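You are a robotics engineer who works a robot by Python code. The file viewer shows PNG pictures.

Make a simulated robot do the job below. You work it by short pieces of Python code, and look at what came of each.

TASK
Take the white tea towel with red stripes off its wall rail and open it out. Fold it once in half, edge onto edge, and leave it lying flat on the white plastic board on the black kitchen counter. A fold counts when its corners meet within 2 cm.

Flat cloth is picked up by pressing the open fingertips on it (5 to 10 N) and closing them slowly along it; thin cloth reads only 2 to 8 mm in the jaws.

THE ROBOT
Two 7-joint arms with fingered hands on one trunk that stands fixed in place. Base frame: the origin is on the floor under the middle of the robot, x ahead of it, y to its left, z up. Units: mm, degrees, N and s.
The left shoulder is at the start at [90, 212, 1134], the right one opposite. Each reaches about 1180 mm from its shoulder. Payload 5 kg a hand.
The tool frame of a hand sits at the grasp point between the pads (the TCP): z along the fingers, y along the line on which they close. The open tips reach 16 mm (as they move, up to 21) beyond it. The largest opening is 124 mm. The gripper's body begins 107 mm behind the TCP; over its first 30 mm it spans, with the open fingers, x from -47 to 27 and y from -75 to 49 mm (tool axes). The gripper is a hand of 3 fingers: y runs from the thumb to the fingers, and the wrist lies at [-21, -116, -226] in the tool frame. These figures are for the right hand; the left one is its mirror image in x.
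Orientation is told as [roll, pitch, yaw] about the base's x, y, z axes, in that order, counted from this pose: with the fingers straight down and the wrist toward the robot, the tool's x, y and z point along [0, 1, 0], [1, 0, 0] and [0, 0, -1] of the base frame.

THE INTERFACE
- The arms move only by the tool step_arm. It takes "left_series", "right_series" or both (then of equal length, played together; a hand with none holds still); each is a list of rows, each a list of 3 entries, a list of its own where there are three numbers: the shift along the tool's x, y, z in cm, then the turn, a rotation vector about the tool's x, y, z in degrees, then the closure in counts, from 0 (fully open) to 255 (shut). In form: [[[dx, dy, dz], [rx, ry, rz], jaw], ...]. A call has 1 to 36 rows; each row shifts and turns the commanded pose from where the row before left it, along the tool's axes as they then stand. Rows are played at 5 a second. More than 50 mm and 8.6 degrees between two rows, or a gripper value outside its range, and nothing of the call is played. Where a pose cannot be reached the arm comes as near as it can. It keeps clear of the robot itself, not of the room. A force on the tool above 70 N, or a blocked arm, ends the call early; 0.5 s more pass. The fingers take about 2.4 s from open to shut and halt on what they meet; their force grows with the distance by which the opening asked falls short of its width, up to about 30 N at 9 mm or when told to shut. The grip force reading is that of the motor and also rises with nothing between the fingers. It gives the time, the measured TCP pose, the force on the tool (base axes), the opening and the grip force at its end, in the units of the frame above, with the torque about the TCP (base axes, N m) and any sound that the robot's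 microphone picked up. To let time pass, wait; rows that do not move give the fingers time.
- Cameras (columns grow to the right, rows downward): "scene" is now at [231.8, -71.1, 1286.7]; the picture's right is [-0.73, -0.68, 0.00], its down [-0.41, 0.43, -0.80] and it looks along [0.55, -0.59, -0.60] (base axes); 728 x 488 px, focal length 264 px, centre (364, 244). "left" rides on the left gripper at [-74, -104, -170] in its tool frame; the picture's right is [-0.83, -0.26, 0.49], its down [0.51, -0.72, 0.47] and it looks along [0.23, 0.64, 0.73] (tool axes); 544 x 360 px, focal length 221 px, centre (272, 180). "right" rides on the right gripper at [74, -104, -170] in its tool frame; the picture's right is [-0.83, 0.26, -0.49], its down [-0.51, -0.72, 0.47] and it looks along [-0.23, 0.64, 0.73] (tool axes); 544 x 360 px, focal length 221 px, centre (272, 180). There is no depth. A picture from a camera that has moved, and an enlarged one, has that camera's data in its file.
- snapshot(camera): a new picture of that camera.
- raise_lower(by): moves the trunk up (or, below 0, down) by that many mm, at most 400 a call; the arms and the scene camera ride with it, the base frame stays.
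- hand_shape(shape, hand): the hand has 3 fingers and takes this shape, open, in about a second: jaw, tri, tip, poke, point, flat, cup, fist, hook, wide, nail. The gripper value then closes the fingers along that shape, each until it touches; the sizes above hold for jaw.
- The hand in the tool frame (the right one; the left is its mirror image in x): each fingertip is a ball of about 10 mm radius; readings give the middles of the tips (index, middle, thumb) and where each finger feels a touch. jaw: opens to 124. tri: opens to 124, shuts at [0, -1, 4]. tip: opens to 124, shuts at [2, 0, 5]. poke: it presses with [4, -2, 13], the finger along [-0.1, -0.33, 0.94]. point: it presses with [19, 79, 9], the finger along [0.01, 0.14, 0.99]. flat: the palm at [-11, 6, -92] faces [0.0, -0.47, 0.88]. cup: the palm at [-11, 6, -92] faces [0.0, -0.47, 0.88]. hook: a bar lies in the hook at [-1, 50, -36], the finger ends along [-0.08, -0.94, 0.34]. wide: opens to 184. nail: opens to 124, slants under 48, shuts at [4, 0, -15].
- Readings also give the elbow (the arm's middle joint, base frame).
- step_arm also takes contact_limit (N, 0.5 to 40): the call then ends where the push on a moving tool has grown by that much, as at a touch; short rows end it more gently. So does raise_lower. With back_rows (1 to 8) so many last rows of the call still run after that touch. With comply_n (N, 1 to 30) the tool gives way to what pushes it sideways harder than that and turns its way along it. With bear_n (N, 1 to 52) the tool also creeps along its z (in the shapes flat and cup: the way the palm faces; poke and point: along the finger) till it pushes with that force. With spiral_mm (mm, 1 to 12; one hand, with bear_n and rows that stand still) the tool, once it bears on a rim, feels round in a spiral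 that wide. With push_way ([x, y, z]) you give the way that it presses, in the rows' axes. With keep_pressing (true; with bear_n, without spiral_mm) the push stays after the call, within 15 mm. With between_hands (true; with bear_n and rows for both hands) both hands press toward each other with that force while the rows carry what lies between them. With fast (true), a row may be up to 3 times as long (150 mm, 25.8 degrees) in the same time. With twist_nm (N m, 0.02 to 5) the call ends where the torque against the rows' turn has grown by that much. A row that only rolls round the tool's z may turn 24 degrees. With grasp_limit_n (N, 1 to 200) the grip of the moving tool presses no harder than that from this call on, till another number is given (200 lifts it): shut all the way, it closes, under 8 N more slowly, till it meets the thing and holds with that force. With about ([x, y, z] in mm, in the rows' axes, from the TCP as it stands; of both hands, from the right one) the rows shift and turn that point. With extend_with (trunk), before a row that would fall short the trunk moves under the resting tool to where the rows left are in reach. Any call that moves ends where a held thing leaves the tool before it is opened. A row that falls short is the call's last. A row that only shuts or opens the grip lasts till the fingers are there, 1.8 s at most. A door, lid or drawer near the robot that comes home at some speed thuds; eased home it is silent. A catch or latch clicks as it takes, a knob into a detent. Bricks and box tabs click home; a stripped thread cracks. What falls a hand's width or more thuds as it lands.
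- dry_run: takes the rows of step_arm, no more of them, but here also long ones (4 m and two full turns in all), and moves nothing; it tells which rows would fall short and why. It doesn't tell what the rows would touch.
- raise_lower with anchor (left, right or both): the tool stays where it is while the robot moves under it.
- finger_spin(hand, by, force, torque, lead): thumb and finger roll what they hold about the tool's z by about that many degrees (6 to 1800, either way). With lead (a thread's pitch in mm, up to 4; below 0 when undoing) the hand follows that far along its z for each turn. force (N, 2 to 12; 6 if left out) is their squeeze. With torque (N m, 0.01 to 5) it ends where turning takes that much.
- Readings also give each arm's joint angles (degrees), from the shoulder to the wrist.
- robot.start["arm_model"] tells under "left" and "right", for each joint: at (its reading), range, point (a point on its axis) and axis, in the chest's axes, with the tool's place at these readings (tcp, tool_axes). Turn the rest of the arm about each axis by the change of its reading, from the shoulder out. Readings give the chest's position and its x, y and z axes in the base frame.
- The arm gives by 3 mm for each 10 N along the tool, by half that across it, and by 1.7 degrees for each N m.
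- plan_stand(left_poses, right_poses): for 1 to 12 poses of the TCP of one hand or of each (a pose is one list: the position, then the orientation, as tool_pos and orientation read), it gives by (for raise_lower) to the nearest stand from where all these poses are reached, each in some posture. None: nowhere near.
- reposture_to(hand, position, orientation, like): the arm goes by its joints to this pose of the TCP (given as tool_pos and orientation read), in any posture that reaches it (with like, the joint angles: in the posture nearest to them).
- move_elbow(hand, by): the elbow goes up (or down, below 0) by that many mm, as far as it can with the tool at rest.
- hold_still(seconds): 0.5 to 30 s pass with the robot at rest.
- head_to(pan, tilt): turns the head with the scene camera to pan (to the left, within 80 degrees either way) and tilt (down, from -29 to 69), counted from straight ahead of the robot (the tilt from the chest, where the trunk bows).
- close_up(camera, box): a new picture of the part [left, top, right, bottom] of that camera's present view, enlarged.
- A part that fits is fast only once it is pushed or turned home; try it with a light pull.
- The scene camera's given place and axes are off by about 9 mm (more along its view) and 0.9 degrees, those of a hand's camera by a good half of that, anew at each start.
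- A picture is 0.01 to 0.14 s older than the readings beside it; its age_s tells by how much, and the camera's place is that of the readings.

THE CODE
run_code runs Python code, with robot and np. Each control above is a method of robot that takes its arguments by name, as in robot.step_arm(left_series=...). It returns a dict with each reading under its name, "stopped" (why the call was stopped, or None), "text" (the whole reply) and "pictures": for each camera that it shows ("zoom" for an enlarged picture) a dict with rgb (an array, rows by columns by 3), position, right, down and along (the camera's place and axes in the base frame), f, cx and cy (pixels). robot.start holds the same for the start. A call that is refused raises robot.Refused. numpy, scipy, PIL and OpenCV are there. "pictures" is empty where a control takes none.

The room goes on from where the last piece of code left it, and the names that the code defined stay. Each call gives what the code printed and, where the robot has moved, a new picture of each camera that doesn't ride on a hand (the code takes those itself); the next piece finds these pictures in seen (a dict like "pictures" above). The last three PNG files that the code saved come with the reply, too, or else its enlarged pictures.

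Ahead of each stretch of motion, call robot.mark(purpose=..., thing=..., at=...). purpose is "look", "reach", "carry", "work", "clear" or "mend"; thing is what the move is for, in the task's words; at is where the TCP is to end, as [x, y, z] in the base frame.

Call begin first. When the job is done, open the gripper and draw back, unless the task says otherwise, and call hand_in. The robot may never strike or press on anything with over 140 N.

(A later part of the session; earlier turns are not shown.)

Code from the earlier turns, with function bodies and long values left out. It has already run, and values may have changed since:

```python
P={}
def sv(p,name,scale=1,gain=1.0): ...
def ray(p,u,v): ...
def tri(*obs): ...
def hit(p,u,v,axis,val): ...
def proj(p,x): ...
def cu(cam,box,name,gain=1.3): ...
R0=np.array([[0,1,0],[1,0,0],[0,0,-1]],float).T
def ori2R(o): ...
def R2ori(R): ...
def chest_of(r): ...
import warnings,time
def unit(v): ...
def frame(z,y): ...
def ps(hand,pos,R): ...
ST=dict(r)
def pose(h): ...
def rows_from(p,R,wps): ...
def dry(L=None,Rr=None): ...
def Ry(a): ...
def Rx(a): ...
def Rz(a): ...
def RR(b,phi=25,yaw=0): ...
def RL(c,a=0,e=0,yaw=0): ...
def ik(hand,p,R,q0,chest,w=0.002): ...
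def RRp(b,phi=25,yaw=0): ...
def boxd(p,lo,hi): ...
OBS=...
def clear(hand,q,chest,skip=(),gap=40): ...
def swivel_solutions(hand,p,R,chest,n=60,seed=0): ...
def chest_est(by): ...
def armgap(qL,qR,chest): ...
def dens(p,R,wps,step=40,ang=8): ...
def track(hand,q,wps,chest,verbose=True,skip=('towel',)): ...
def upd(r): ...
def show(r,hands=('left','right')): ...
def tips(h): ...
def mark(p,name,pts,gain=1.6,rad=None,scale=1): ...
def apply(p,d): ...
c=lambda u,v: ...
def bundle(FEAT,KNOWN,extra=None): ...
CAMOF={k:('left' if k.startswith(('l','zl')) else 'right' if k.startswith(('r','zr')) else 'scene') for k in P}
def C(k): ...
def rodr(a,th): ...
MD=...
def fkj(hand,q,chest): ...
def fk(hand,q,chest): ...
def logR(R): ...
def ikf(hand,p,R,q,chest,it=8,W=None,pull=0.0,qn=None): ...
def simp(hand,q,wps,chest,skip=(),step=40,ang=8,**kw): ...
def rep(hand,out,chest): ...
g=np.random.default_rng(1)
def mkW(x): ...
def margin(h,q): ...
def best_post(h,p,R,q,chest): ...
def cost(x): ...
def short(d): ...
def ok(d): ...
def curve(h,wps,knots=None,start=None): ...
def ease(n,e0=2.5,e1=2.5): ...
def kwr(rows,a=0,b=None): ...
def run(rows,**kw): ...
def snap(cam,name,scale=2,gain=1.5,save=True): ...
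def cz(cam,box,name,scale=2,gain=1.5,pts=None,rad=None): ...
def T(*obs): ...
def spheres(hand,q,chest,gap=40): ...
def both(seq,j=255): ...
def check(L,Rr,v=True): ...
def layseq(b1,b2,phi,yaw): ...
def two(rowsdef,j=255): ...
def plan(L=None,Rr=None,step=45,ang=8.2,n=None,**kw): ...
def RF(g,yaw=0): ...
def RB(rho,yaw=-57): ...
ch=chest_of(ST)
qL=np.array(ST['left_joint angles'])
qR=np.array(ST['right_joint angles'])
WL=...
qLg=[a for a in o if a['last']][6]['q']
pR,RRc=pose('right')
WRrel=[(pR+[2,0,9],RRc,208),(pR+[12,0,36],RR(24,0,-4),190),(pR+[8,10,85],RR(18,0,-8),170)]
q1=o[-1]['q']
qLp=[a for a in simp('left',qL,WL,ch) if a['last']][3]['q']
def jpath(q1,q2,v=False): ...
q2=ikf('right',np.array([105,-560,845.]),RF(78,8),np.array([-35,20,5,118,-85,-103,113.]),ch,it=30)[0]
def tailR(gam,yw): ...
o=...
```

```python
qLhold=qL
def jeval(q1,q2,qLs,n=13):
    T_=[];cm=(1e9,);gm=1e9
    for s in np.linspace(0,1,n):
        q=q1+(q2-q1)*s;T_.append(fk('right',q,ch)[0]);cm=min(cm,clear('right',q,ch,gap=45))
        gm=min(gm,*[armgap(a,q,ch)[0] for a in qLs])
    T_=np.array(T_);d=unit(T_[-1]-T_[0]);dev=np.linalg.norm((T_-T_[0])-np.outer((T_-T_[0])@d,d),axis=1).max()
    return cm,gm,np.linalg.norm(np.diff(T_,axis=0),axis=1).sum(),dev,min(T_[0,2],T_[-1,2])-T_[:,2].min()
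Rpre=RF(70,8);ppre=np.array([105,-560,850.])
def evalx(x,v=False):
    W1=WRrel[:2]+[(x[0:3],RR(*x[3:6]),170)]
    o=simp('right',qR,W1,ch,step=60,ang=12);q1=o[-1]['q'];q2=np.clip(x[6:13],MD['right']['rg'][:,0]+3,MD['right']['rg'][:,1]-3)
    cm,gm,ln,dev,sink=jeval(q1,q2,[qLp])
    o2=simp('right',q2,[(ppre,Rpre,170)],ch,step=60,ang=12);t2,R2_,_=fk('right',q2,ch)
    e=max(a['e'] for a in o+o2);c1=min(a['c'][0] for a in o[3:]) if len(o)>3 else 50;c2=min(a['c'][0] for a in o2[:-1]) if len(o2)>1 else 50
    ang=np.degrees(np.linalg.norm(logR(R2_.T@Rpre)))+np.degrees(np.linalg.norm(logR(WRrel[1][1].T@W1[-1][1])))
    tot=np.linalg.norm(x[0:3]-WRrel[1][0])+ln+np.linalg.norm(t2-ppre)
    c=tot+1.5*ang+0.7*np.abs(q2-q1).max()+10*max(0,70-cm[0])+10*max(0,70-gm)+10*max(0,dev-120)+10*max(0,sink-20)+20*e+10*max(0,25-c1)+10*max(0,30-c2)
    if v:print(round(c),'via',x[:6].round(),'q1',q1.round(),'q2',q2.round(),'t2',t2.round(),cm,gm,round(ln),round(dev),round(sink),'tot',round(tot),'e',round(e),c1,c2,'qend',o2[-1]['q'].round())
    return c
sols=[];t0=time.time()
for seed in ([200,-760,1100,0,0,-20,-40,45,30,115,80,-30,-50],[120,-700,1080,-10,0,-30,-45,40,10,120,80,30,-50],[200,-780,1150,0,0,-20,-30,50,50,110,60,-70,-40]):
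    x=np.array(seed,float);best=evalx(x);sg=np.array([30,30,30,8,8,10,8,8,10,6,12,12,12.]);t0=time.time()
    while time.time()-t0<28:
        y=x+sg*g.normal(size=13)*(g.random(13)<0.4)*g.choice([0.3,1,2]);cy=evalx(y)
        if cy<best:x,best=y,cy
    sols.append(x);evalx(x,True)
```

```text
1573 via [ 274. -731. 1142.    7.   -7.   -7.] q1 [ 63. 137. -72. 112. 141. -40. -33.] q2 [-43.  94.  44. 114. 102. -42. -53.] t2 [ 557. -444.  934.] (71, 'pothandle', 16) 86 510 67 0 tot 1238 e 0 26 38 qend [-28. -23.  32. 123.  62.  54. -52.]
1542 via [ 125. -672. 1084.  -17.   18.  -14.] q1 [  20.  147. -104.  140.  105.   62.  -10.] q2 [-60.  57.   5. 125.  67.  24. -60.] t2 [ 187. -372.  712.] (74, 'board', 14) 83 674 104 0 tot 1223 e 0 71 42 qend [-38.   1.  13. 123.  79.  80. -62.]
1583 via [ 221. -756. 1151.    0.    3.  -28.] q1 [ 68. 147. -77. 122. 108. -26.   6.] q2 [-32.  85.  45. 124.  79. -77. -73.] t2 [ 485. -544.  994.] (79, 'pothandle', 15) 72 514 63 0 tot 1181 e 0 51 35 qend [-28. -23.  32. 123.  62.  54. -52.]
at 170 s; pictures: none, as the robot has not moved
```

```python
def tail2(gam,yw):
    return [([105,-606,835],RR(gam,0,yw),170),([105,-612,858],RR(gam,0,yw),255),([150,-660,965],RR(gam*0.7,0,yw+20),255),([235,-790,1090],RR(gam*0.4,0,yw*0.3+105),255),([300,-868,1150],RR(15,0,165),255),([165,-852,1005],RR(20,0,165),255),([22,-836,888],RR(30,0,165),255)]
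for gam in (50,65):
  for yw in (75,90,105):
    W=WRrel+[([200,-730,1000],RR(30,0,yw*0.4),170),([110,-620,930],RR(gam*0.8,0,yw*0.8),170),([100,-565,850],RR(gam,0,yw),170)]
    o=simp('right',qR,W+tail2(gam,yw),ch);k=[a for a in o if a['last']]
    print(gam,yw,k[5]['q'].round(),fk('right',k[5]['q'],ch)[2][3].round(),k[-1]['q'].round(),[round(a['e']) for a in k],short(dry(None,W+tail2(gam,yw)))[:110])
for p,R in (([105,-606,835],RR(60,0,90)),([300,-868,1150],RR(15,0,170)),([22,-836,888],RR(30,0,170))):
    sols=swivel_solutions('right',p,R,ch,n=40);S=sorted([(fk('right',q,ch)[2][3].round().tolist(),q.round().tolist(),float(margin('right',q).min().round())) for q in sols])
    print(p)
    for s_ in S[::2]:print('   ',s_)
```

```text
50 75 [ 42. 113. -89. 143.  35. -49. -15.] [  -8. -665. 1453.] [  47.  124. -103.  113.   92.  -25. -172.] [0, 0, 0, 0, 0, 0, 0, 0, 0, 0, 61, 90, 88] every row is in reach
50 90 [ 49. 114. -98. 144.  28. -48. -28.] [ -33. -663. 1449.] [ 27. 124. -97. 104. -21.  23. -59.] [0, 0, 0, 0, 0, 9, 0, 0, 0, 0, 0, 0, 0] right hand would fall short: row 6 (row 6: joint 4 at its end (1 is at the shoulder); short by 28.0 mm and 6.0
50 105 [  56.  116. -107.  144.   21.  -45.  -42.] [ -64. -656. 1449.] [ 27. 124. -97. 104. -21.  23. -59.] [0, 0, 0, 0, 0, 16, 0, 0, 0, 0, 0, 0, 0] right hand would fall short: row 6 (row 6: joint 4 at its end (1 is at the shoulder); short by 43.0 mm and 11.
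65 75 [ 26. 104. -74. 144.  29. -72.  -3.] [  53. -685. 1387.] [ 32. 124. -98. 104. -29.  24. -52.] [0, 0, 0, 0, 0, 6, 0, 0, 0, 0, 0, 0, 0] right hand would fall short: row 6 (row 6: joint 4 at its end (1 is at the shoulder); short by 49.0 mm and 10.
65 90 [ 33. 103. -87. 144.  16. -71. -12.] [  38. -687. 1377.] [ 31. 124. -98. 104. -29.  24. -53.] [0, 0, 0, 0, 0, 25, 0, 0, 0, 0, 0, 0, 0] right hand would fall short: row 6, 9 (row 6: joint 4 at its end (1 is at the shoulder); short by 85.0 mm and 
65 105 [  43.  104. -104.  144.   -0.  -67.  -20.] [  12. -685. 1380.] [ 28. 124. -97. 104. -24.  23. -57.] [0, 0, 0, 0, 4, 29, 0, 4, 0, 0, 0, 0, 0] right hand would fall short: row 5, 6, 7, 8, 9 (row 5: joint 4 at its end (1 is at the shoulder); short by 5.0
[105, -606, 835]
    ([-313.0, -434.0, 1089.0], [-43.0, 25.0, 38.0, 142.0, -158.0, 88.0, 90.0], 2.0)
    ([-309.0, -473.0, 1129.0], [-47.0, 30.0, 38.0, 142.0, 23.0, -85.0, -83.0], 2.0)
    ([-295.0, -517.0, 1176.0], [-53.0, 37.0, 37.0, 142.0, -156.0, 81.0, 105.0], 2.0)
    ([-284.0, -539.0, 1201.0], [-57.0, 40.0, 37.0, 142.0, -155.0, 79.0, 109.0], 2.0)
    ([-249.0, -582.0, 1254.0], [-65.0, 48.0, 38.0, 142.0, -155.0, 75.0, 118.0], 1.0)
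    ([-46.0, -672.0, 1402.0], [61.0, 110.0, -110.0, 142.0, 20.0, -61.0, -26.0], 2.0)
    ([59.0, -80.0, 847.0], [20.0, -20.0, 77.0, 142.0, -9.0, -99.0, -172.0], 0.0)
    ([156.0, -659.0, 1447.0], [170.0, 65.0, 125.0, 142.0, 10.0, -53.0, 6.0], 0.0)
    ([249.0, -72.0, 894.0], [46.0, -21.0, 98.0, 142.0, 162.0, 93.0, -18.0], 2.0)
    ([373.0, -110.0, 967.0], [65.0, -16.0, 113.0, 142.0, -23.0, -86.0, 144.0], 2.0)
    ([468.0, -449.0, 1329.0], [117.0, 27.0, 142.0, 142.0, 163.0, 57.0, -107.0], 1.0)
    ([494.0, -396.0, 1284.0], [111.0, 20.0, 140.0, 142.0, 160.0, 61.0, -96.0], 2.0)
    ([507.0, -281.0, 1175.0], [97.0, 5.0, 134.0, 142.0, -24.0, -69.0, 106.0], 2.0)
[300, -868, 1150]
    ([-48.0, -678.0, 1368.0], [87.0, 108.0, -64.0, 87.0, 93.0, -115.0, 170.0], 0.0)
    ([-46.0, -671.0, 1410.0], [72.0, 110.0, -57.0, 87.0, -81.0, 109.0, -11.0], 6.0)
    ([17.0, -620.0, 1558.0], [33.0, 125.0, -48.0, 87.0, -58.0, 87.0, -19.0], 22.0)
    ([122.0, -560.0, 1630.0], [12.0, 137.0, -53.0, 87.0, 144.0, -72.0, 147.0], 10.0)
    ([436.0, -473.0, 1190.0], [91.0, 29.0, 67.0, 87.0, -93.0, -115.0, 72.0], 0.0)
    ([456.0, -428.0, 1449.0], [130.0, 22.0, 92.0, 87.0, 49.0, 80.0, -94.0], 35.0)
    ([462.0, -427.0, 1429.0], [127.0, 22.0, 90.0, 87.0, 52.0, 82.0, -96.0], 33.0)
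    ([464.0, -427.0, 1422.0], [126.0, 22.0, 89.0, 87.0, 54.0, 83.0, -96.0], 32.0)
    ([470.0, -444.0, 1281.0], [105.0, 25.0, 76.0, 87.0, 73.0, 101.0, -105.0], 14.0)
    ([475.0, -435.0, 1329.0], [112.0, 23.0, 80.0, 87.0, -113.0, -94.0, 77.0], 21.0)
[22, -836, 888]
    ([-308.0, -517.0, 1218.0], [-57.0, 35.0, 71.0, 104.0, -106.0, 87.0, -28.0], 9.0)
    ([-307.0, -514.0, 1206.0], [-56.0, 35.0, 71.0, 104.0, -107.0, 89.0, -28.0], 10.0)
    ([-304.0, -533.0, 1272.0], [-66.0, 38.0, 70.0, 104.0, -101.0, 80.0, -26.0], 0.0)
    ([-301.0, -501.0, 1159.0], [132.0, 147.0, -107.0, 104.0, 68.0, -95.0, 150.0], 0.0)
    ([-229.0, -465.0, 1012.0], [-24.0, 28.0, 79.0, 104.0, -132.0, 115.0, -43.0], 0.0)
    ([-229.0, -465.0, 1012.0], [-24.0, 28.0, 79.0, 104.0, 48.0, -115.0, 137.0], 0.0)
    ([-165.0, -601.0, 1487.0], [68.0, 130.0, -108.0, 104.0, -72.0, 43.0, -29.0], 17.0)
    ([-68.0, -619.0, 1531.0], [47.0, 126.0, -103.0, 104.0, 129.0, -29.0, 139.0], 21.0)
    ([109.0, -631.0, 1534.0], [6.0, 123.0, -89.0, 104.0, -161.0, -22.0, 82.0], 3.0)
    ([279.0, -492.0, 992.0], [57.0, 32.0, 106.0, 104.0, 125.0, 109.0, -126.0], 6.0)
    ([305.0, -608.0, 1404.0], [133.0, 51.0, 107.0, 104.0, 77.0, 48.0, -137.0], 35.0)
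    ([344.0, -522.0, 1088.0], [75.0, 36.0, 110.0, 104.0, -69.0, -94.0, 47.0], 21.0)
    ([358.0, -580.0, 1294.0], [110.0, 46.0, 111.0, 104.0, 90.0, 65.0, -139.0], 33.0)
    ([369.0, -559.0, 1213.0], [96.0, 42.0, 111.0, 104.0, -82.0, -76.0, 42.0], 36.0)
at 170 s; pictures: scene
```

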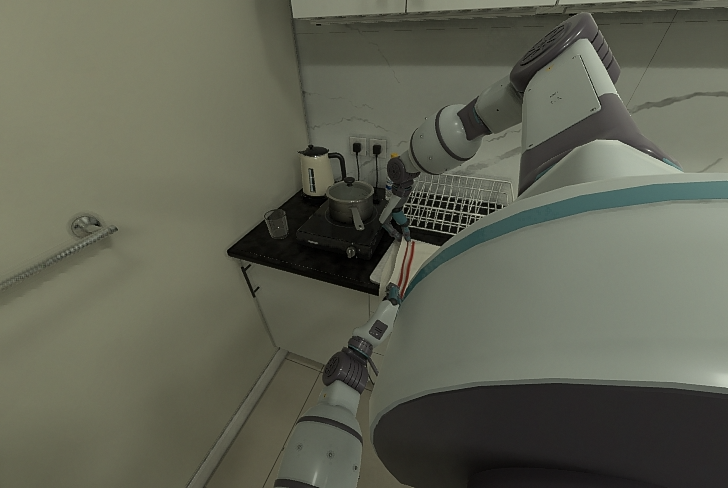

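```python
RRg=RR(60,0,75);RLg=RB(20)
fR=np.array([-4,52,4.5]);iL=np.array([-8,29.5,4.7])
pL,RLc=pose('left');pR,RRc=pose('right')
WR=[(pR+[2,0,9],RRc,208),(pR+[11,0,36],RR(24,0,-2),185),([250,-790,965],RR(24,0,18),130),([150,-660,945],RR(30,0,52),85),([108,-600,898],RR(43,0,70),82),(np.array([110,-568,806.])-RRg@fR,RRg,82)]
WL=[(pL+[1,3,2],RLc,205),(pL+[4,32,2],RL(232,-12),185),([280,-552,868],Rz(-8)@RL(170,-3),175),([298,-552,840],Rz(-25)@RL(100,0),170),([312,-565,815],Rx(10)@Rz(-45)@RL(35,0),170),(np.array([332,-612,798.])-RLg@iL,RLg,170)]
kn=np.array([2.5,3,8,9,8,5.])
def plan2(WL,WR,kn,step=40,ang=8.2,e0=0,e1=2.5,nmin=4):
    H={h:w for h,w in(('left',WL),('right',WR)) if w};F={h:curve(h,w,kn)[0] for h,w in H.items()}
    for m in range(nmin,200):
        u=ease(m,e0,e1);W={h:[F[h](a) for a in u] for h in H};rows={h:rows_from(*pose(h),W[h]) for h in H}
        if all(np.linalg.norm(r[0])*10<=step and np.linalg.norm(r[1])<=ang for h in H for r in rows[h]):break
    return rows,W
rows,W=plan2(WL,WR,kn,nmin=20);print(len(rows['left']))
oL=simp('left',qL,W['left'],ch);oR=simp('right',qR,W['right'],ch)
for a,b,wl,wr in list(zip([a for a in oL if a['last']],[a for a in oR if a['last']],W['left'],W['right']))[::2]:
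    print(wl[0].round(),round(wl[2]),a['q'].round(),round(a['e']),a['c'],'|',wr[0].round(),round(wr[2]),b['q'].round(),round(b['e']),b['c'],armgap(a['q'],b['q'],ch)[0])
print(short(dry(W['left'][1::2][:-1]+W['left'][-1:],W['right'][1::2][:-1]+W['right'][-1:])))
```

```text
41
[ 260. -605.  878.] 237 [ 43. -12. -83.  74. -21.  28.  13.] 0 (17, 'board2', 14) | [ 285. -860.  890.] 238 [ 41. 106. -67.  82. 119. -48. -28.] 0 (6, 'board2', 16) 211
[ 261. -602.  879.] 204 [ 43. -12. -83.  74. -21.  28.  13.] 0 (20, 'counter', 14) | [ 286. -860.  898.] 207 [ 42. 107. -67.  83. 120. -48. -29.] 0 (10, 'hob', 18) 218
[ 263. -583.  879.] 192 [ 44.  -9. -83.  77. -22.  30.  12.] 0 (38, 'counter', 14) | [ 293. -860.  914.] 193 [ 45. 110. -70.  85. 124. -43. -32.] 0 (17, 'pothandle', 12) 240
[ 265. -570.  879.] 184 [ 46.  -8. -84.  77. -25.  33.   9.] 0 (51, 'board2', 15) | [ 295. -859.  929.] 180 [ 50. 112. -74.  88. 129. -39. -39.] 0 (26, 'pothandle', 12) 257
[ 268. -563.  878.] 182 [ 50.  -8. -85.  76. -29.  36.   5.] 0 (56, 'board2', 15) | [ 289. -850.  941.] 168 [ 53. 115. -77.  90. 131. -38. -43.] 0 (21, 'pothandle', 18) 255
[ 272. -557.  875.] 180 [ 54.  -8. -88.  76. -34.  40.   0.] 0 (60, 'board2', 15) | [ 278. -833.  953.] 156 [ 54. 117. -77.  94. 131. -38. -46.] 0 (24, 'pothandle', 18) 245
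[ 276. -554.  872.] 177 [ 59.  -8. -90.  76. -40.  42.  -5.] 0 (63, 'counter', 15) | [ 265. -813.  961.] 143 [ 54. 119. -77.  98. 129. -40. -49.] 0 (35, 'pothandle', 18) 230
[ 280. -552.  868.] 175 [ 64.  -9. -93.  76. -46.  42. -10.] 0 (64, 'counter', 14) | [ 251. -792.  965.] 131 [ 54. 121. -76. 101. 127. -41. -52.] 0 (47, 'pothandle', 18) 213
[ 283. -552.  864.] 174 [ 69. -10. -96.  77. -53.  42. -14.] 0 (64, 'board2', 14) | [ 235. -769.  964.] 122 [ 53. 122. -77. 105. 125. -41. -55.] 0 (64, 'pothandle', 18) 191
[ 287. -552.  859.] 173 [ 73. -11. -99.  78. -59.  40. -19.] 0 (63, 'counter', 14) | [ 214. -742.  961.] 113 [ 53. 124. -78. 111. 122. -40. -59.] 0 (66, 'board2', 16) 164
[ 291. -552.  853.] 172 [  76.  -11. -101.   79.  -66.   37.  -23.] 0 (63, 'board2', 14) | [ 191. -713.  957.] 104 [ 53. 127. -80. 116. 119. -38. -62.] 0 (60, 'board2', 16) 142
[ 294. -552.  847.] 171 [  79.  -12. -104.   81.  -73.   34.  -27.] 0 (63, 'counter', 14) | [ 169. -685.  952.] 95 [ 53. 128. -82. 121. 115. -36. -65.] 0 (53, 'board2', 16) 131
[ 297. -552.  841.] 170 [  81.  -12. -107.   82.  -80.   30.  -31.] 0 (62, 'counter', 15) | [ 152. -663.  946.] 86 [ 51. 130. -83. 126. 110. -34. -66.] 0 (45, 'board', 15) 128
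[ 301. -553.  835.] 170 [  83.  -13. -111.   82.  -89.   25.  -35.] 0 (59, 'counter', 15) | [ 140. -645.  939.] 84 [ 49. 130. -83. 129. 105. -31. -66.] 0 (37, 'board', 16) 129
[ 304. -555.  830.] 170 [  85.  -14. -113.   82.  -98.   20.  -38.] 0 (54, 'counter', 15) | [ 128. -629.  930.] 84 [ 45. 130. -83. 133.  96. -28. -61.] 0 (28, 'board', 16) 132
[ 307. -558.  824.] 170 [  85.  -14. -115.   81. -107.   15.  -43.] 0 (47, 'counter', 15) | [ 119. -616.  919.] 83 [ 42. 129. -83. 136.  82. -27. -51.] 0 (24, 'board', 16) 136
[ 310. -562.  819.] 170 [  86.  -15. -118.   79. -111.    9.  -50.] 0 (40, 'counter', 15) | [ 111. -605.  906.] 82 [ 43. 127. -84. 139.  67. -31. -39.] 0 (26, 'board', 16) 140
[ 313. -567.  813.] 170 [  90.  -19. -126.   75. -110.   -3.  -56.] 0 (33, 'counter', 15) | [ 107. -598.  893.] 82 [ 45. 123. -87. 141.  54. -39. -30.] 0 (30, 'board', 16) 144
[ 316. -573.  808.] 170 [  92.  -23. -131.   70. -118.  -14.  -52.] 0 (26, 'counter', 15) | [ 103. -593.  878.] 82 [ 47. 118. -90. 143.  43. -48. -21.] 0 (34, 'board', 16) 148
[ 319. -580.  802.] 170 [  87.  -23. -129.   63. -142.  -19.  -41.] 0 (19, 'counter', 15) | [ 101. -589.  862.] 82 [ 47. 112. -92. 143.  34. -59. -15.] 0 (32, 'board', 14) 152
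[ 320. -584.  800.] 170 [  84.  -23. -126.   59. -153.  -22.  -38.] 0 (16, 'counter', 15) | [ 100. -588.  853.] 82 [ 47. 109. -92. 143.  31. -63. -13.] 0 (25, 'board', 14) 154
every row is in reach
at 170 s; pictures: scene
```

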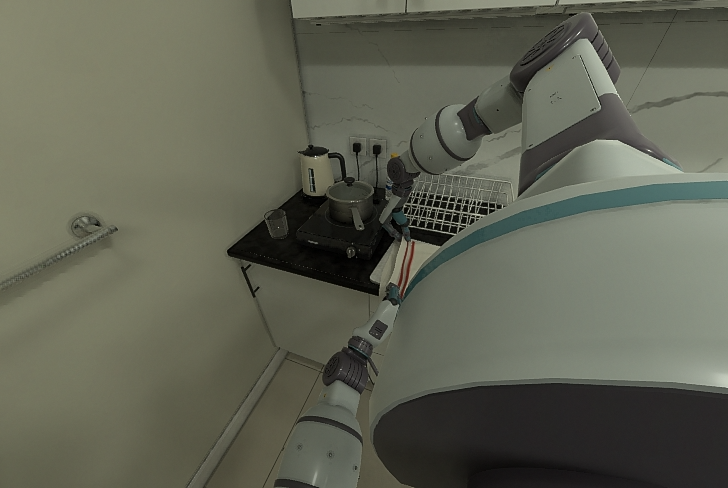

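```python
TL_=[(np.array([282,-630,801.])-RLg@iL,RLg,170),(np.array([282,-617,848.])-RB(35)@iL,RB(35),170),([283,-612,850],RB(35),255),
    ([290,-620,960],Rz(-25)@RL(80,-10),255),([300,-660,1080],RL(140,-15),255),([315,-676,1150],RL(165,-18),255),([180,-662,1000],RL(160,-10),255),([44,-648,888],RL(145,-5),255)]
TR_=[(np.array([110,-614,808.])-RRg@fR,RRg,82),(np.array([110,-607,852.])-RRg@fR,RRg,120),([108,-614,873],RRg,255)]+tail2(60,75)[2:]
print(short(dry(W['left'][1::2][:-1]+W['left'][-1:]+TL_,W['right'][1::2][:-1]+W['right'][-1:]+TR_)))
ROWS,WW=rows,W
robot.mark(purpose='clear',thing='tea towel (let go of the corners)',at=[290,-850,941])
r=run({h:ROWS[h][:9] for h in ROWS})
snap('left','l13');snap('right','r13',gain=1.2);cz('scene',[360,215,460,320],'z18',scale=1.5)
```

```text
every row is in reach
t 172.0 stopped None chest [32.6, -0.2, 1314.6]
left [267.2, -562.4, 879.7] [83.1, -36.0, -170.2] F [0.3, -0.2, 0.4] w 31.8 gf 0.0 
    q [49.8, -7.9, -85.6, 77.0, -29.1, 35.7, 5.1] elb [288.5, 111.9, 900.9]
right [286.6, -849.0, 941.4] [-0.1, 19.7, 1.4] F [0.9, -0.2, 0.6] w 38.7 gf 0.1 
    q [52.5, 115.0, -76.6, 90.5, 131.9, -37.5, -43.4] elb [-33.7, -660.2, 1456.5]
at 172 s; pictures: scene, l13.png, r13.png, z18.png
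```

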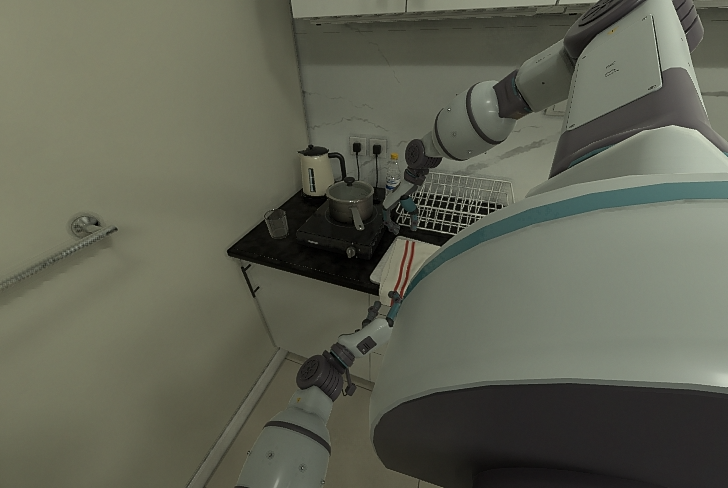

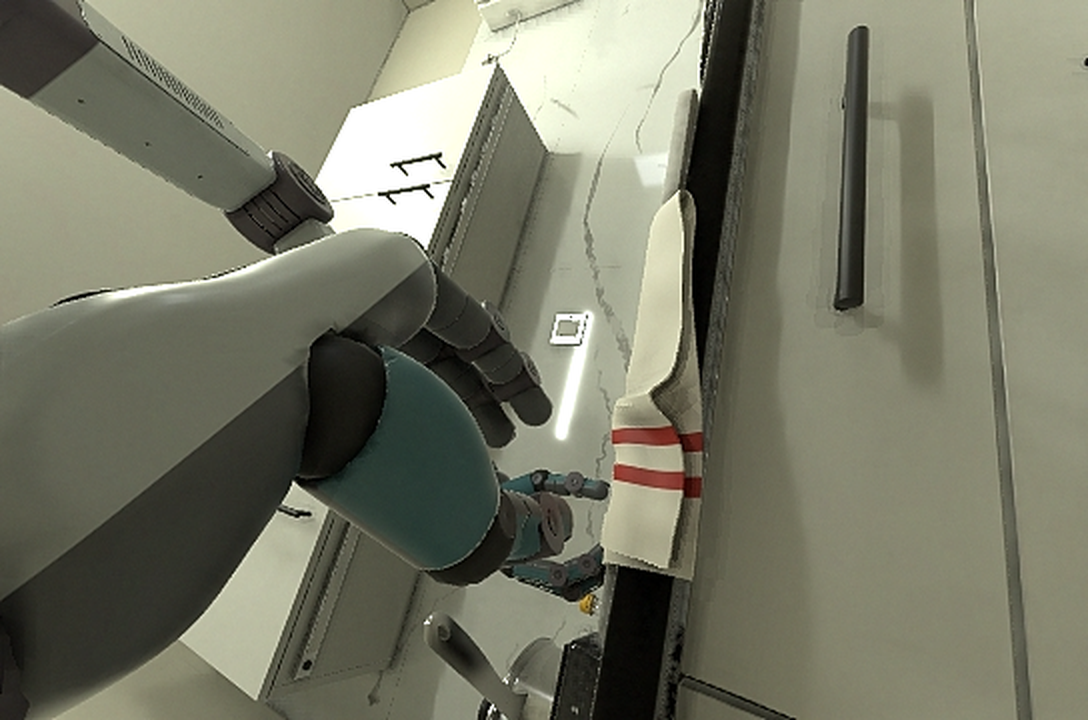

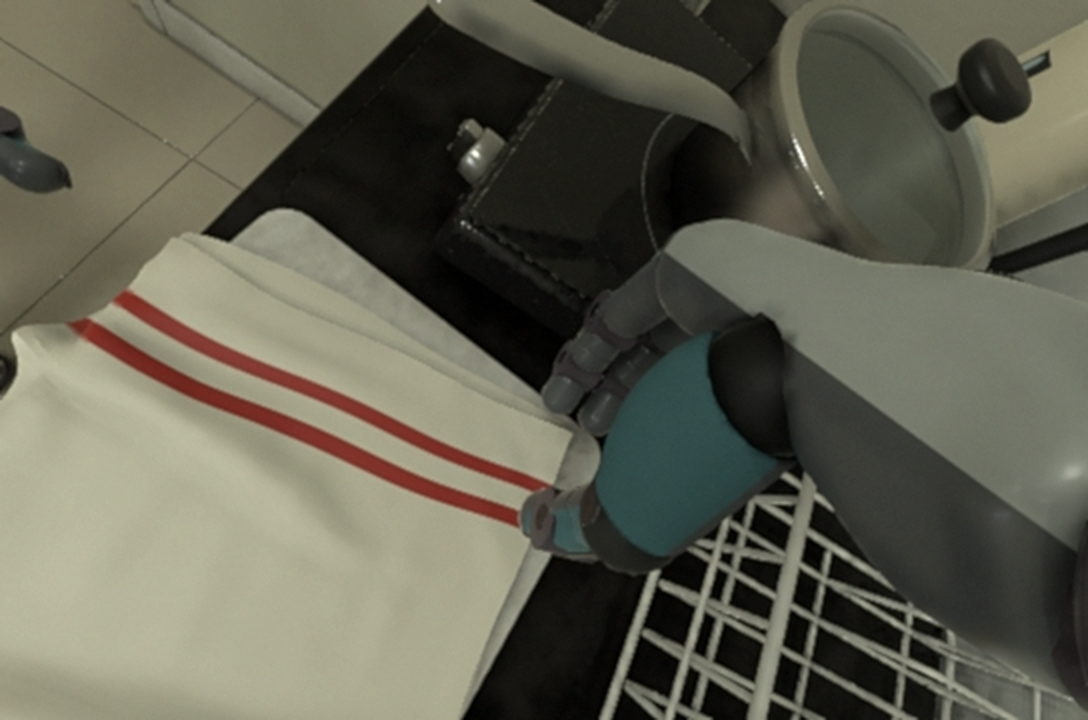

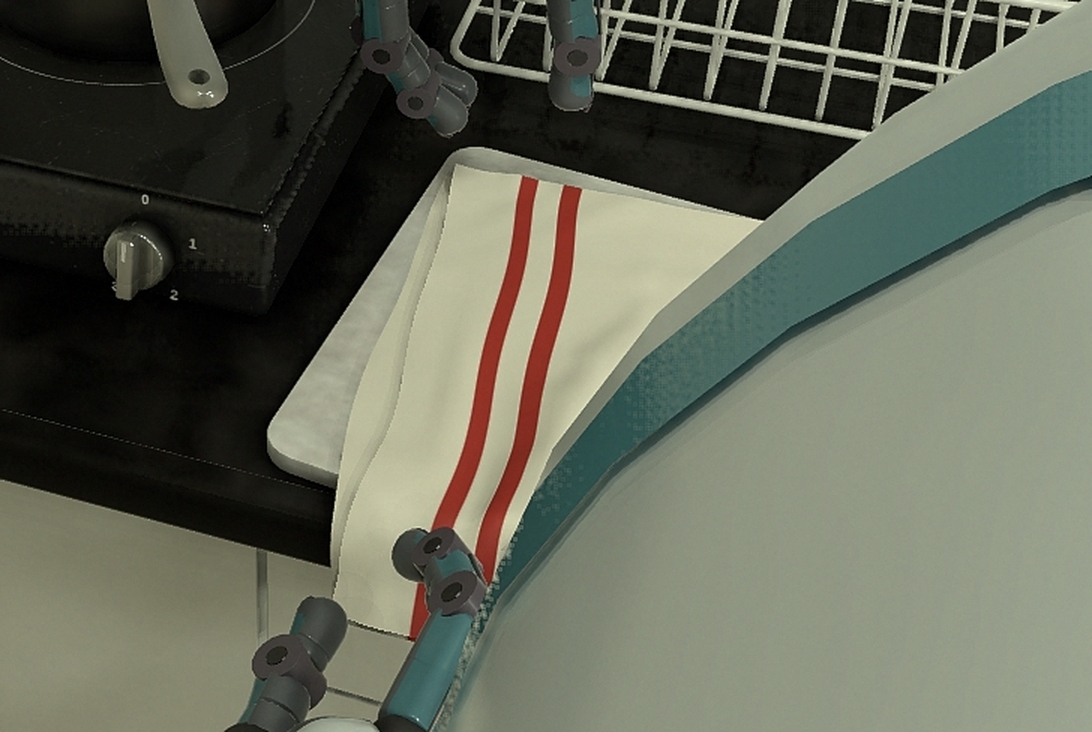

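```python
P['s13']=seen['scene'];CAMOF['s13']='scene'
cz('left',[285,180,375,305],'zl13',gain=1.3)
robot.mark(purpose='reach',thing='folded tea towel',at=[100,-588,853])
r=run({h:ROWS[h][9:] for h in ROWS});ch=chest_of(ST)
snap('left','l14');snap('right','r14',gain=1.2)
print([t.round() for t in tips('left')],[t.round() for t in tips('right')])
```

```text
t 178.9 stopped None chest [32.4, -0.5, 1315.0]
left [318.6, -583.9, 800.0] [-78.4, 17.0, -55.1] F [-0.3, -0.4, 0.8] w 39.7 gf 0.1 
    q [56.9, -15.8, -83.5, 59.6, -76.6, 35.0, -159.5] elb [326.8, 46.0, 952.9]
right [101.5, -588.6, 854.0] [0.7, 59.7, 75.7] F [0.5, -0.8, 0.7] w 83.2 gf 0.1 
    q [44.9, 109.4, -90.8, 142.7, 32.0, -62.5, -12.6] elb [-0.4, -676.6, 1421.5]
[array([ 330., -613.,  799.]), array([ 330., -605.,  775.]), array([ 298., -562.,  809.])] [array([  99., -565.,  808.]), array([ 122., -571.,  807.]), array([  94., -617.,  898.])]
at 179 s; pictures: scene, zl13.png, l14.png, r14.png
```

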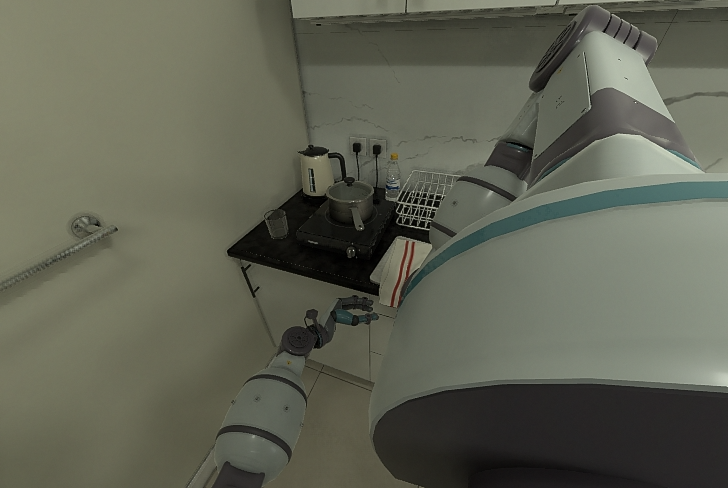

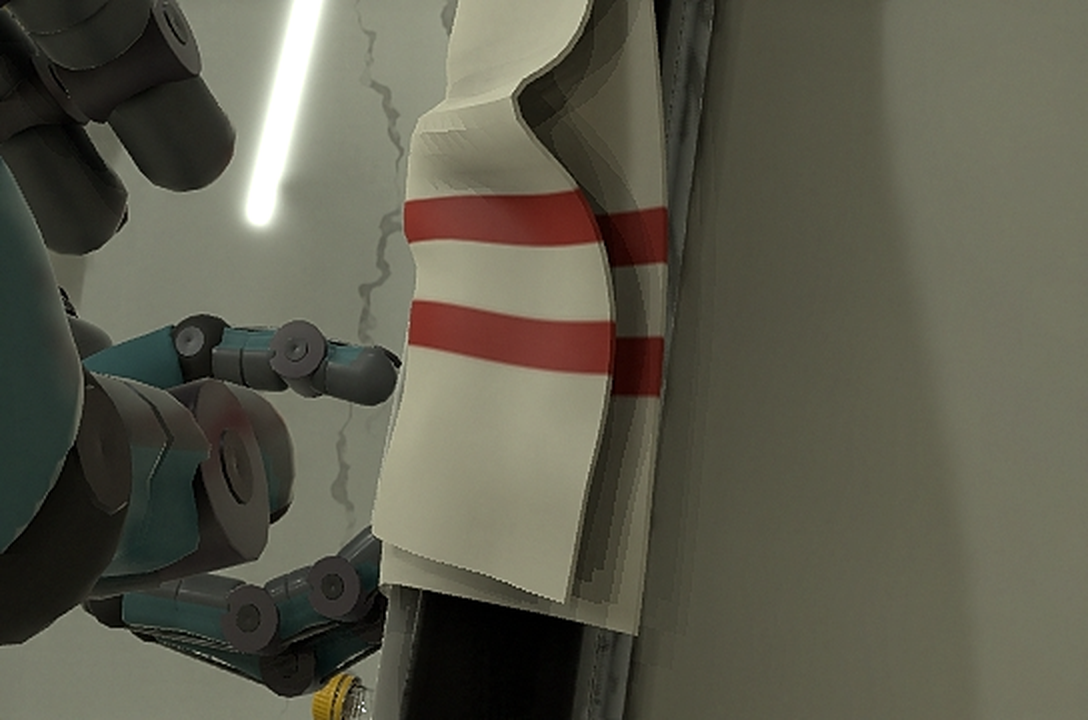

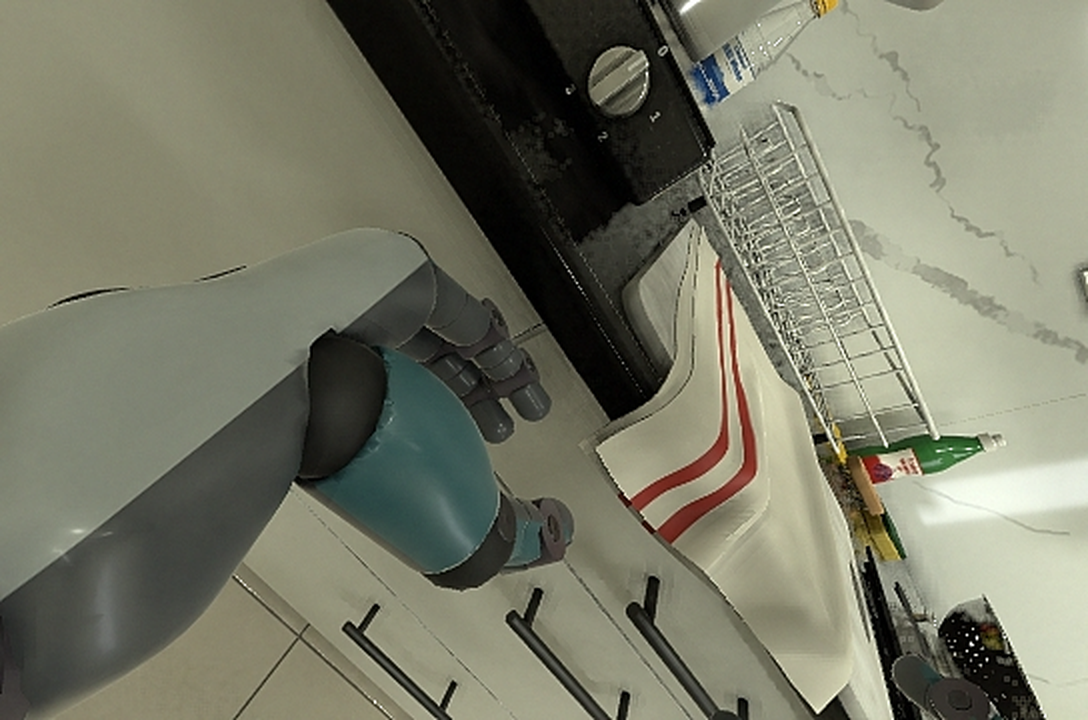

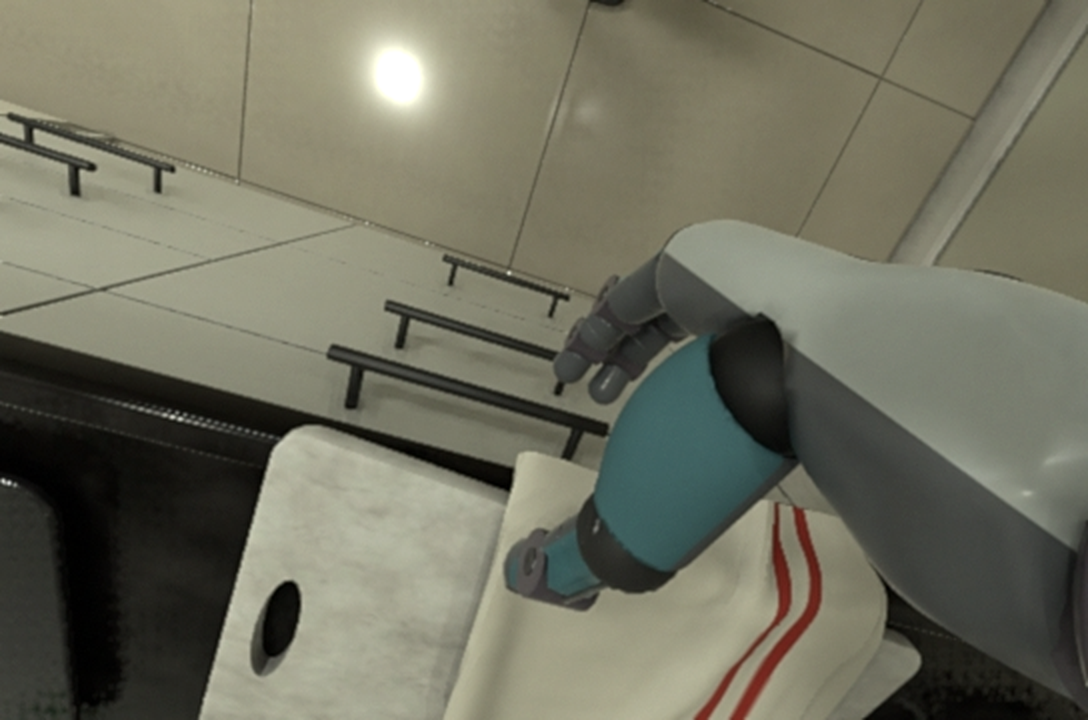

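```python
cz('left',[255,170,375,280],'zl14',gain=1.5)
cz('left',[360,290,460,360],'zl14b',gain=1.5)
cz('right',[220,195,320,275],'zr14',gain=1.5)
print('B1',T(('l14',580/2,446/2),('zl13',638/2,635/2)))
print('A1',T(('l14',595/2,445/2),('zl13',565/2,602/2)))
print('fold end',T(('l14',818/2,713/2),('r14',517/2,453/2),('l13',685/2,190/2)))
```

```text
B1 (array([ 301.9, -608.3,  809.3]), [0.7, 0.7])
A1 (array([ 300.8, -605.5,  819.8]), [0.3, 0.3])
fold end (array([  81.8, -603.7,  841.7]), [1.2, 1.1, 0.6])
at 179 s; pictures: zl14.png, zl14b.png, zr14.png
```

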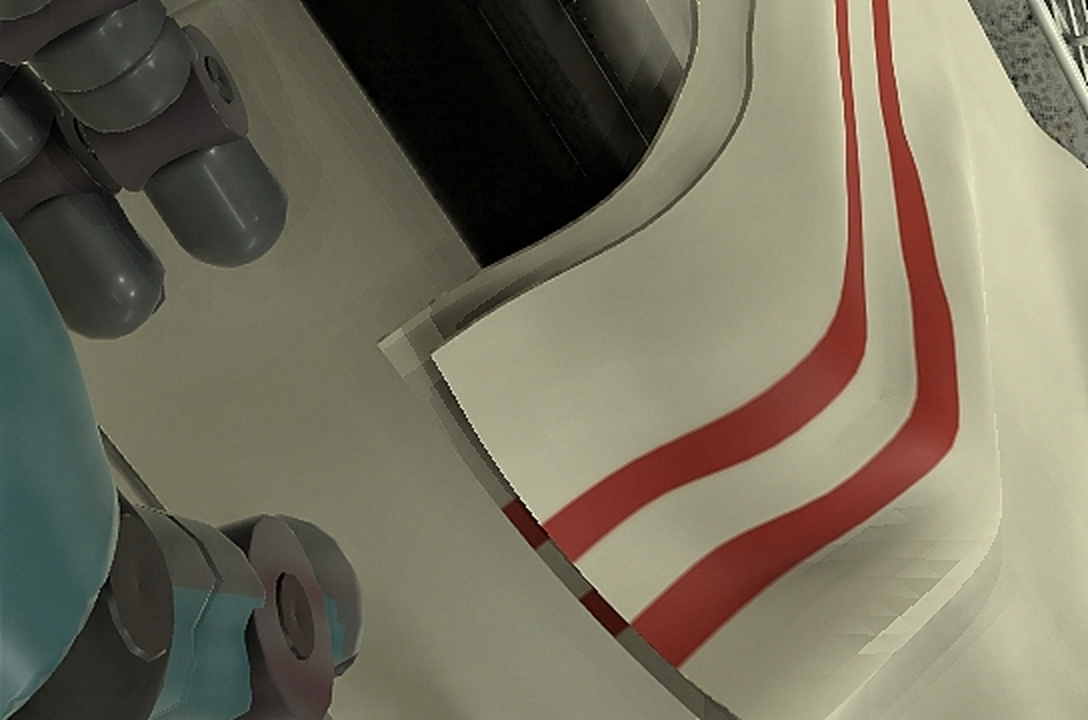

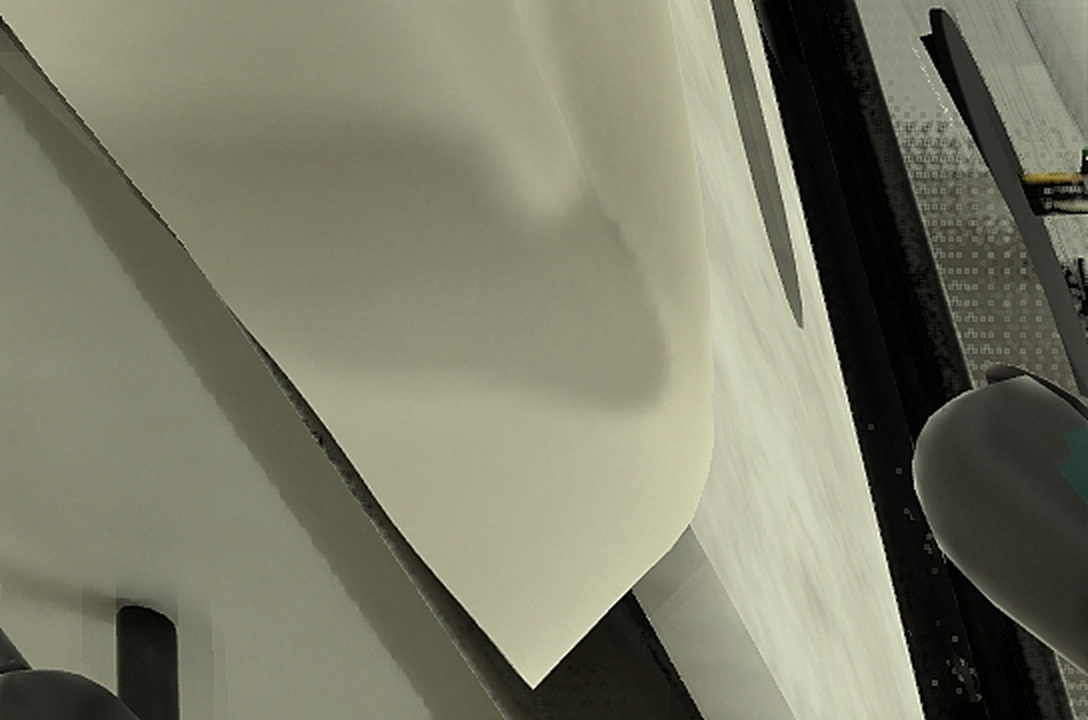

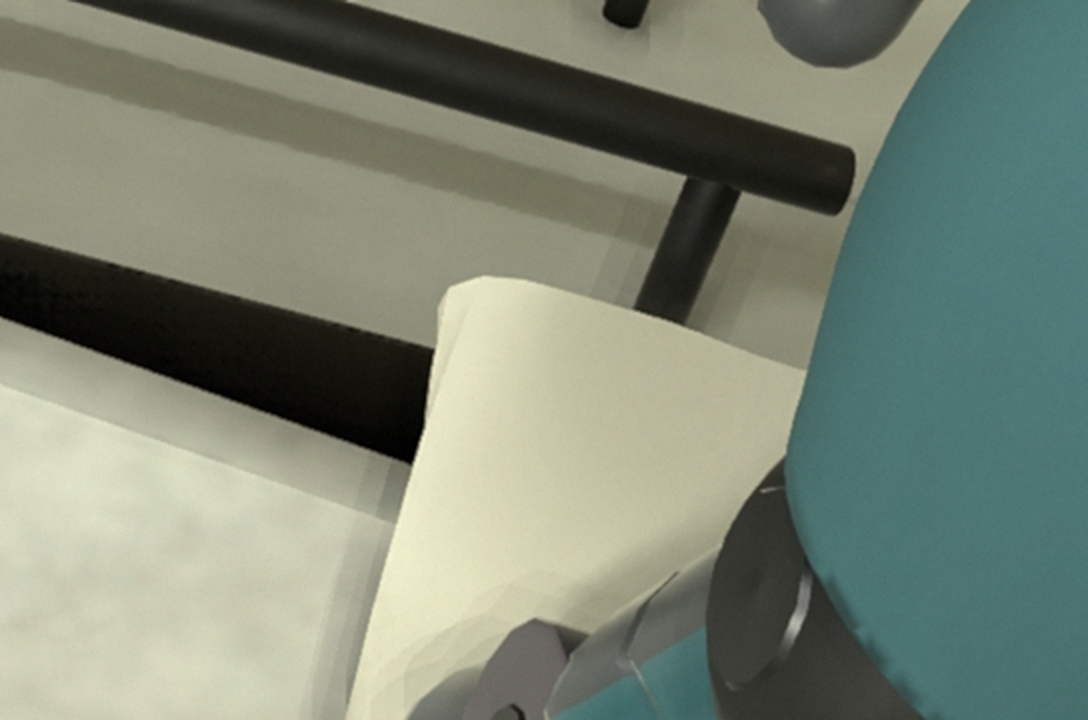

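```python
def op(j): return 124*(1-j/255)
def atR(p,j,R=None):
    R=RRg if R is None else R
    return (np.array(p,float)-R@np.array([-3.5,op(j)/2+10,4.7]),R,j)
def atL(p,rho,j=170):
    R=RB(rho);return (np.array(p,float)-R@np.array([-8,op(j)/2+9.5,4.7]),R,j)
WL=[atL([305,-628,799],20),atL([284,-630,800],20),atL([283,-621,810],21),atL([283,-616,826],26),atL([283,-616,850],35),atL([283,-624,864],40)]
WR=[atR([111,-592,807],82),atR([112,-612,809],82),atR([112,-610,824],92),atR([112,-605,843],112),atR([111,-604,861],140),atR([111,-613,873],160)]
rows,W=plan2(WL,WR,np.array([1.6,1.3,1.1,1.2,1.4,1.2]),step=16,e0=1,e1=2,nmin=12);print(len(rows['left']))
d=robot.dry_run(**kwr(rows));print(d['text'])
oL=simp('left',np.array(ST['left_joint angles']),WL,ch);rep('left',oL,ch)
oR=simp('right',np.array(ST['right_joint angles']),WR,ch);rep('right',oR,ch)
if ok(d):
    robot.mark(purpose='reach',thing='folded tea towel',at=[float(a) for a in WR[-1][0].round()])
    r=run(rows,contact_limit=8)
    print([t.round() for t in tips('left')],[t.round() for t in tips('right')])
    cz('left',[215,150,375,300],'zl15',gain=1.5);cz('right',[200,160,340,300],'zr15',gain=1.5);cz('scene',[360,265,430,325],'z19',scale=1.2)
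```

```text
12
every row is in reach
left fingertips at the last pose, as now bent (base frame): [[283.0, -624.0, 866.0], [283.0, -608.0, 847.0], [251.0, -579.0, 892.0]]
right fingertips at the last pose, as now bent (base frame): [[101.0, -601.0, 857.0], [124.0, -607.0, 856.0], [95.0, -652.0, 948.0]]
   l [ 293. -599.  801.] [  56.  -17.  -85.   60.  -78.   33. -158.] err 0 elb [314.  36. 947.] (9, 'cupboard', 15)
   l [ 272. -601.  802.] [  56.  -17.  -87.   62.  -79.   31. -156.] err 0 elb [311.  39. 944.] (7, 'cupboard', 15)
   l [ 271. -592.  813.] [  58.  -15.  -89.   66.  -82.   30. -150.] err 0 elb [327.  51. 949.] (1, 'counter', 15)
   l [ 271. -587.  831.] [  64.  -15.  -94.   70.  -87.   29. -134.] err 0 elb [365.  56. 980.] (2, 'counter', 15)
   l [ 271. -589.  859.] [  73.  -16.  -98.   74.  -94.   32. -114.] err 0 elb [ 407.   42. 1035.] (2, 'counter', 15)
   l [ 271. -598.  876.] [  77.  -19.  -99.   74.  -95.   36. -107.] err 0 elb [ 418.   23. 1062.] (-2, 'board2', 15)
   r [ 102. -612.  854.] [ 45. 111. -91. 141.  33. -59. -15.] err 0 elb [  -7. -671. 1434.] (25, 'counter', 16)
   r [ 103. -632.  856.] [ 45. 113. -90. 139.  34. -57. -17.] err 0 elb [ -11. -668. 1445.] (6, 'counter', 16)
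   r [ 103. -629.  869.] [ 45. 114. -89. 140.  35. -57. -18.] err 0 elb [ -16. -664. 1456.] (5, 'counter', 16)
   r [ 104. -622.  884.] [ 45. 116. -88. 142.  37. -58. -18.] err 0 elb [ -21. -659. 1466.] (-3, 'board', 16)
   r [ 104. -617.  896.] [ 45. 117. -87. 143.  38. -58. -19.] err 0 elb [ -26. -655. 1476.] (-6, 'board', 16)
   r [ 104. -624.  904.] [ 45. 118. -87. 143.  39. -57. -20.] err 0 elb [ -30. -650. 1487.] (1, 'board', 16)
t 182.6 stopped stopped in row 7 (left hand): the force on the tool changed by as much as was asked; the commanded pose now lies on the row's line, as far along as the tool got chest [32.6, -0.5, 1314.6]
left [270.7, -589.5, 816.5] [-77.7, 18.6, -54.5] F [-0.1, 4.1, -2.5] w 39.4 gf 0.2 
    q [59.8, -14.6, -91.1, 67.6, -82.0, 28.1, -145.7] elb [340.5, 56.8, 956.7]
right [102.6, -627.3, 873.3] [0.2, 60.2, 75.2] F [0.0, 0.6, -0.5] w 72.4 gf 0.0 
    q [45.2, 114.6, -89.3, 140.8, 35.7, -57.5, -17.9] elb [-18.6, -664.1, 1457.0]
left_touch [[-17.5, 43.6, -7.7], None, None]
[array([ 282., -616.,  815.]), array([ 282., -609.,  791.]), array([ 250., -568.,  826.])] [array([ 100., -608.,  831.]), array([ 122., -613.,  831.]), array([  97., -653.,  912.])]
at 183 s; pictures: scene, zl15.png, zr15.png, z19.png
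```

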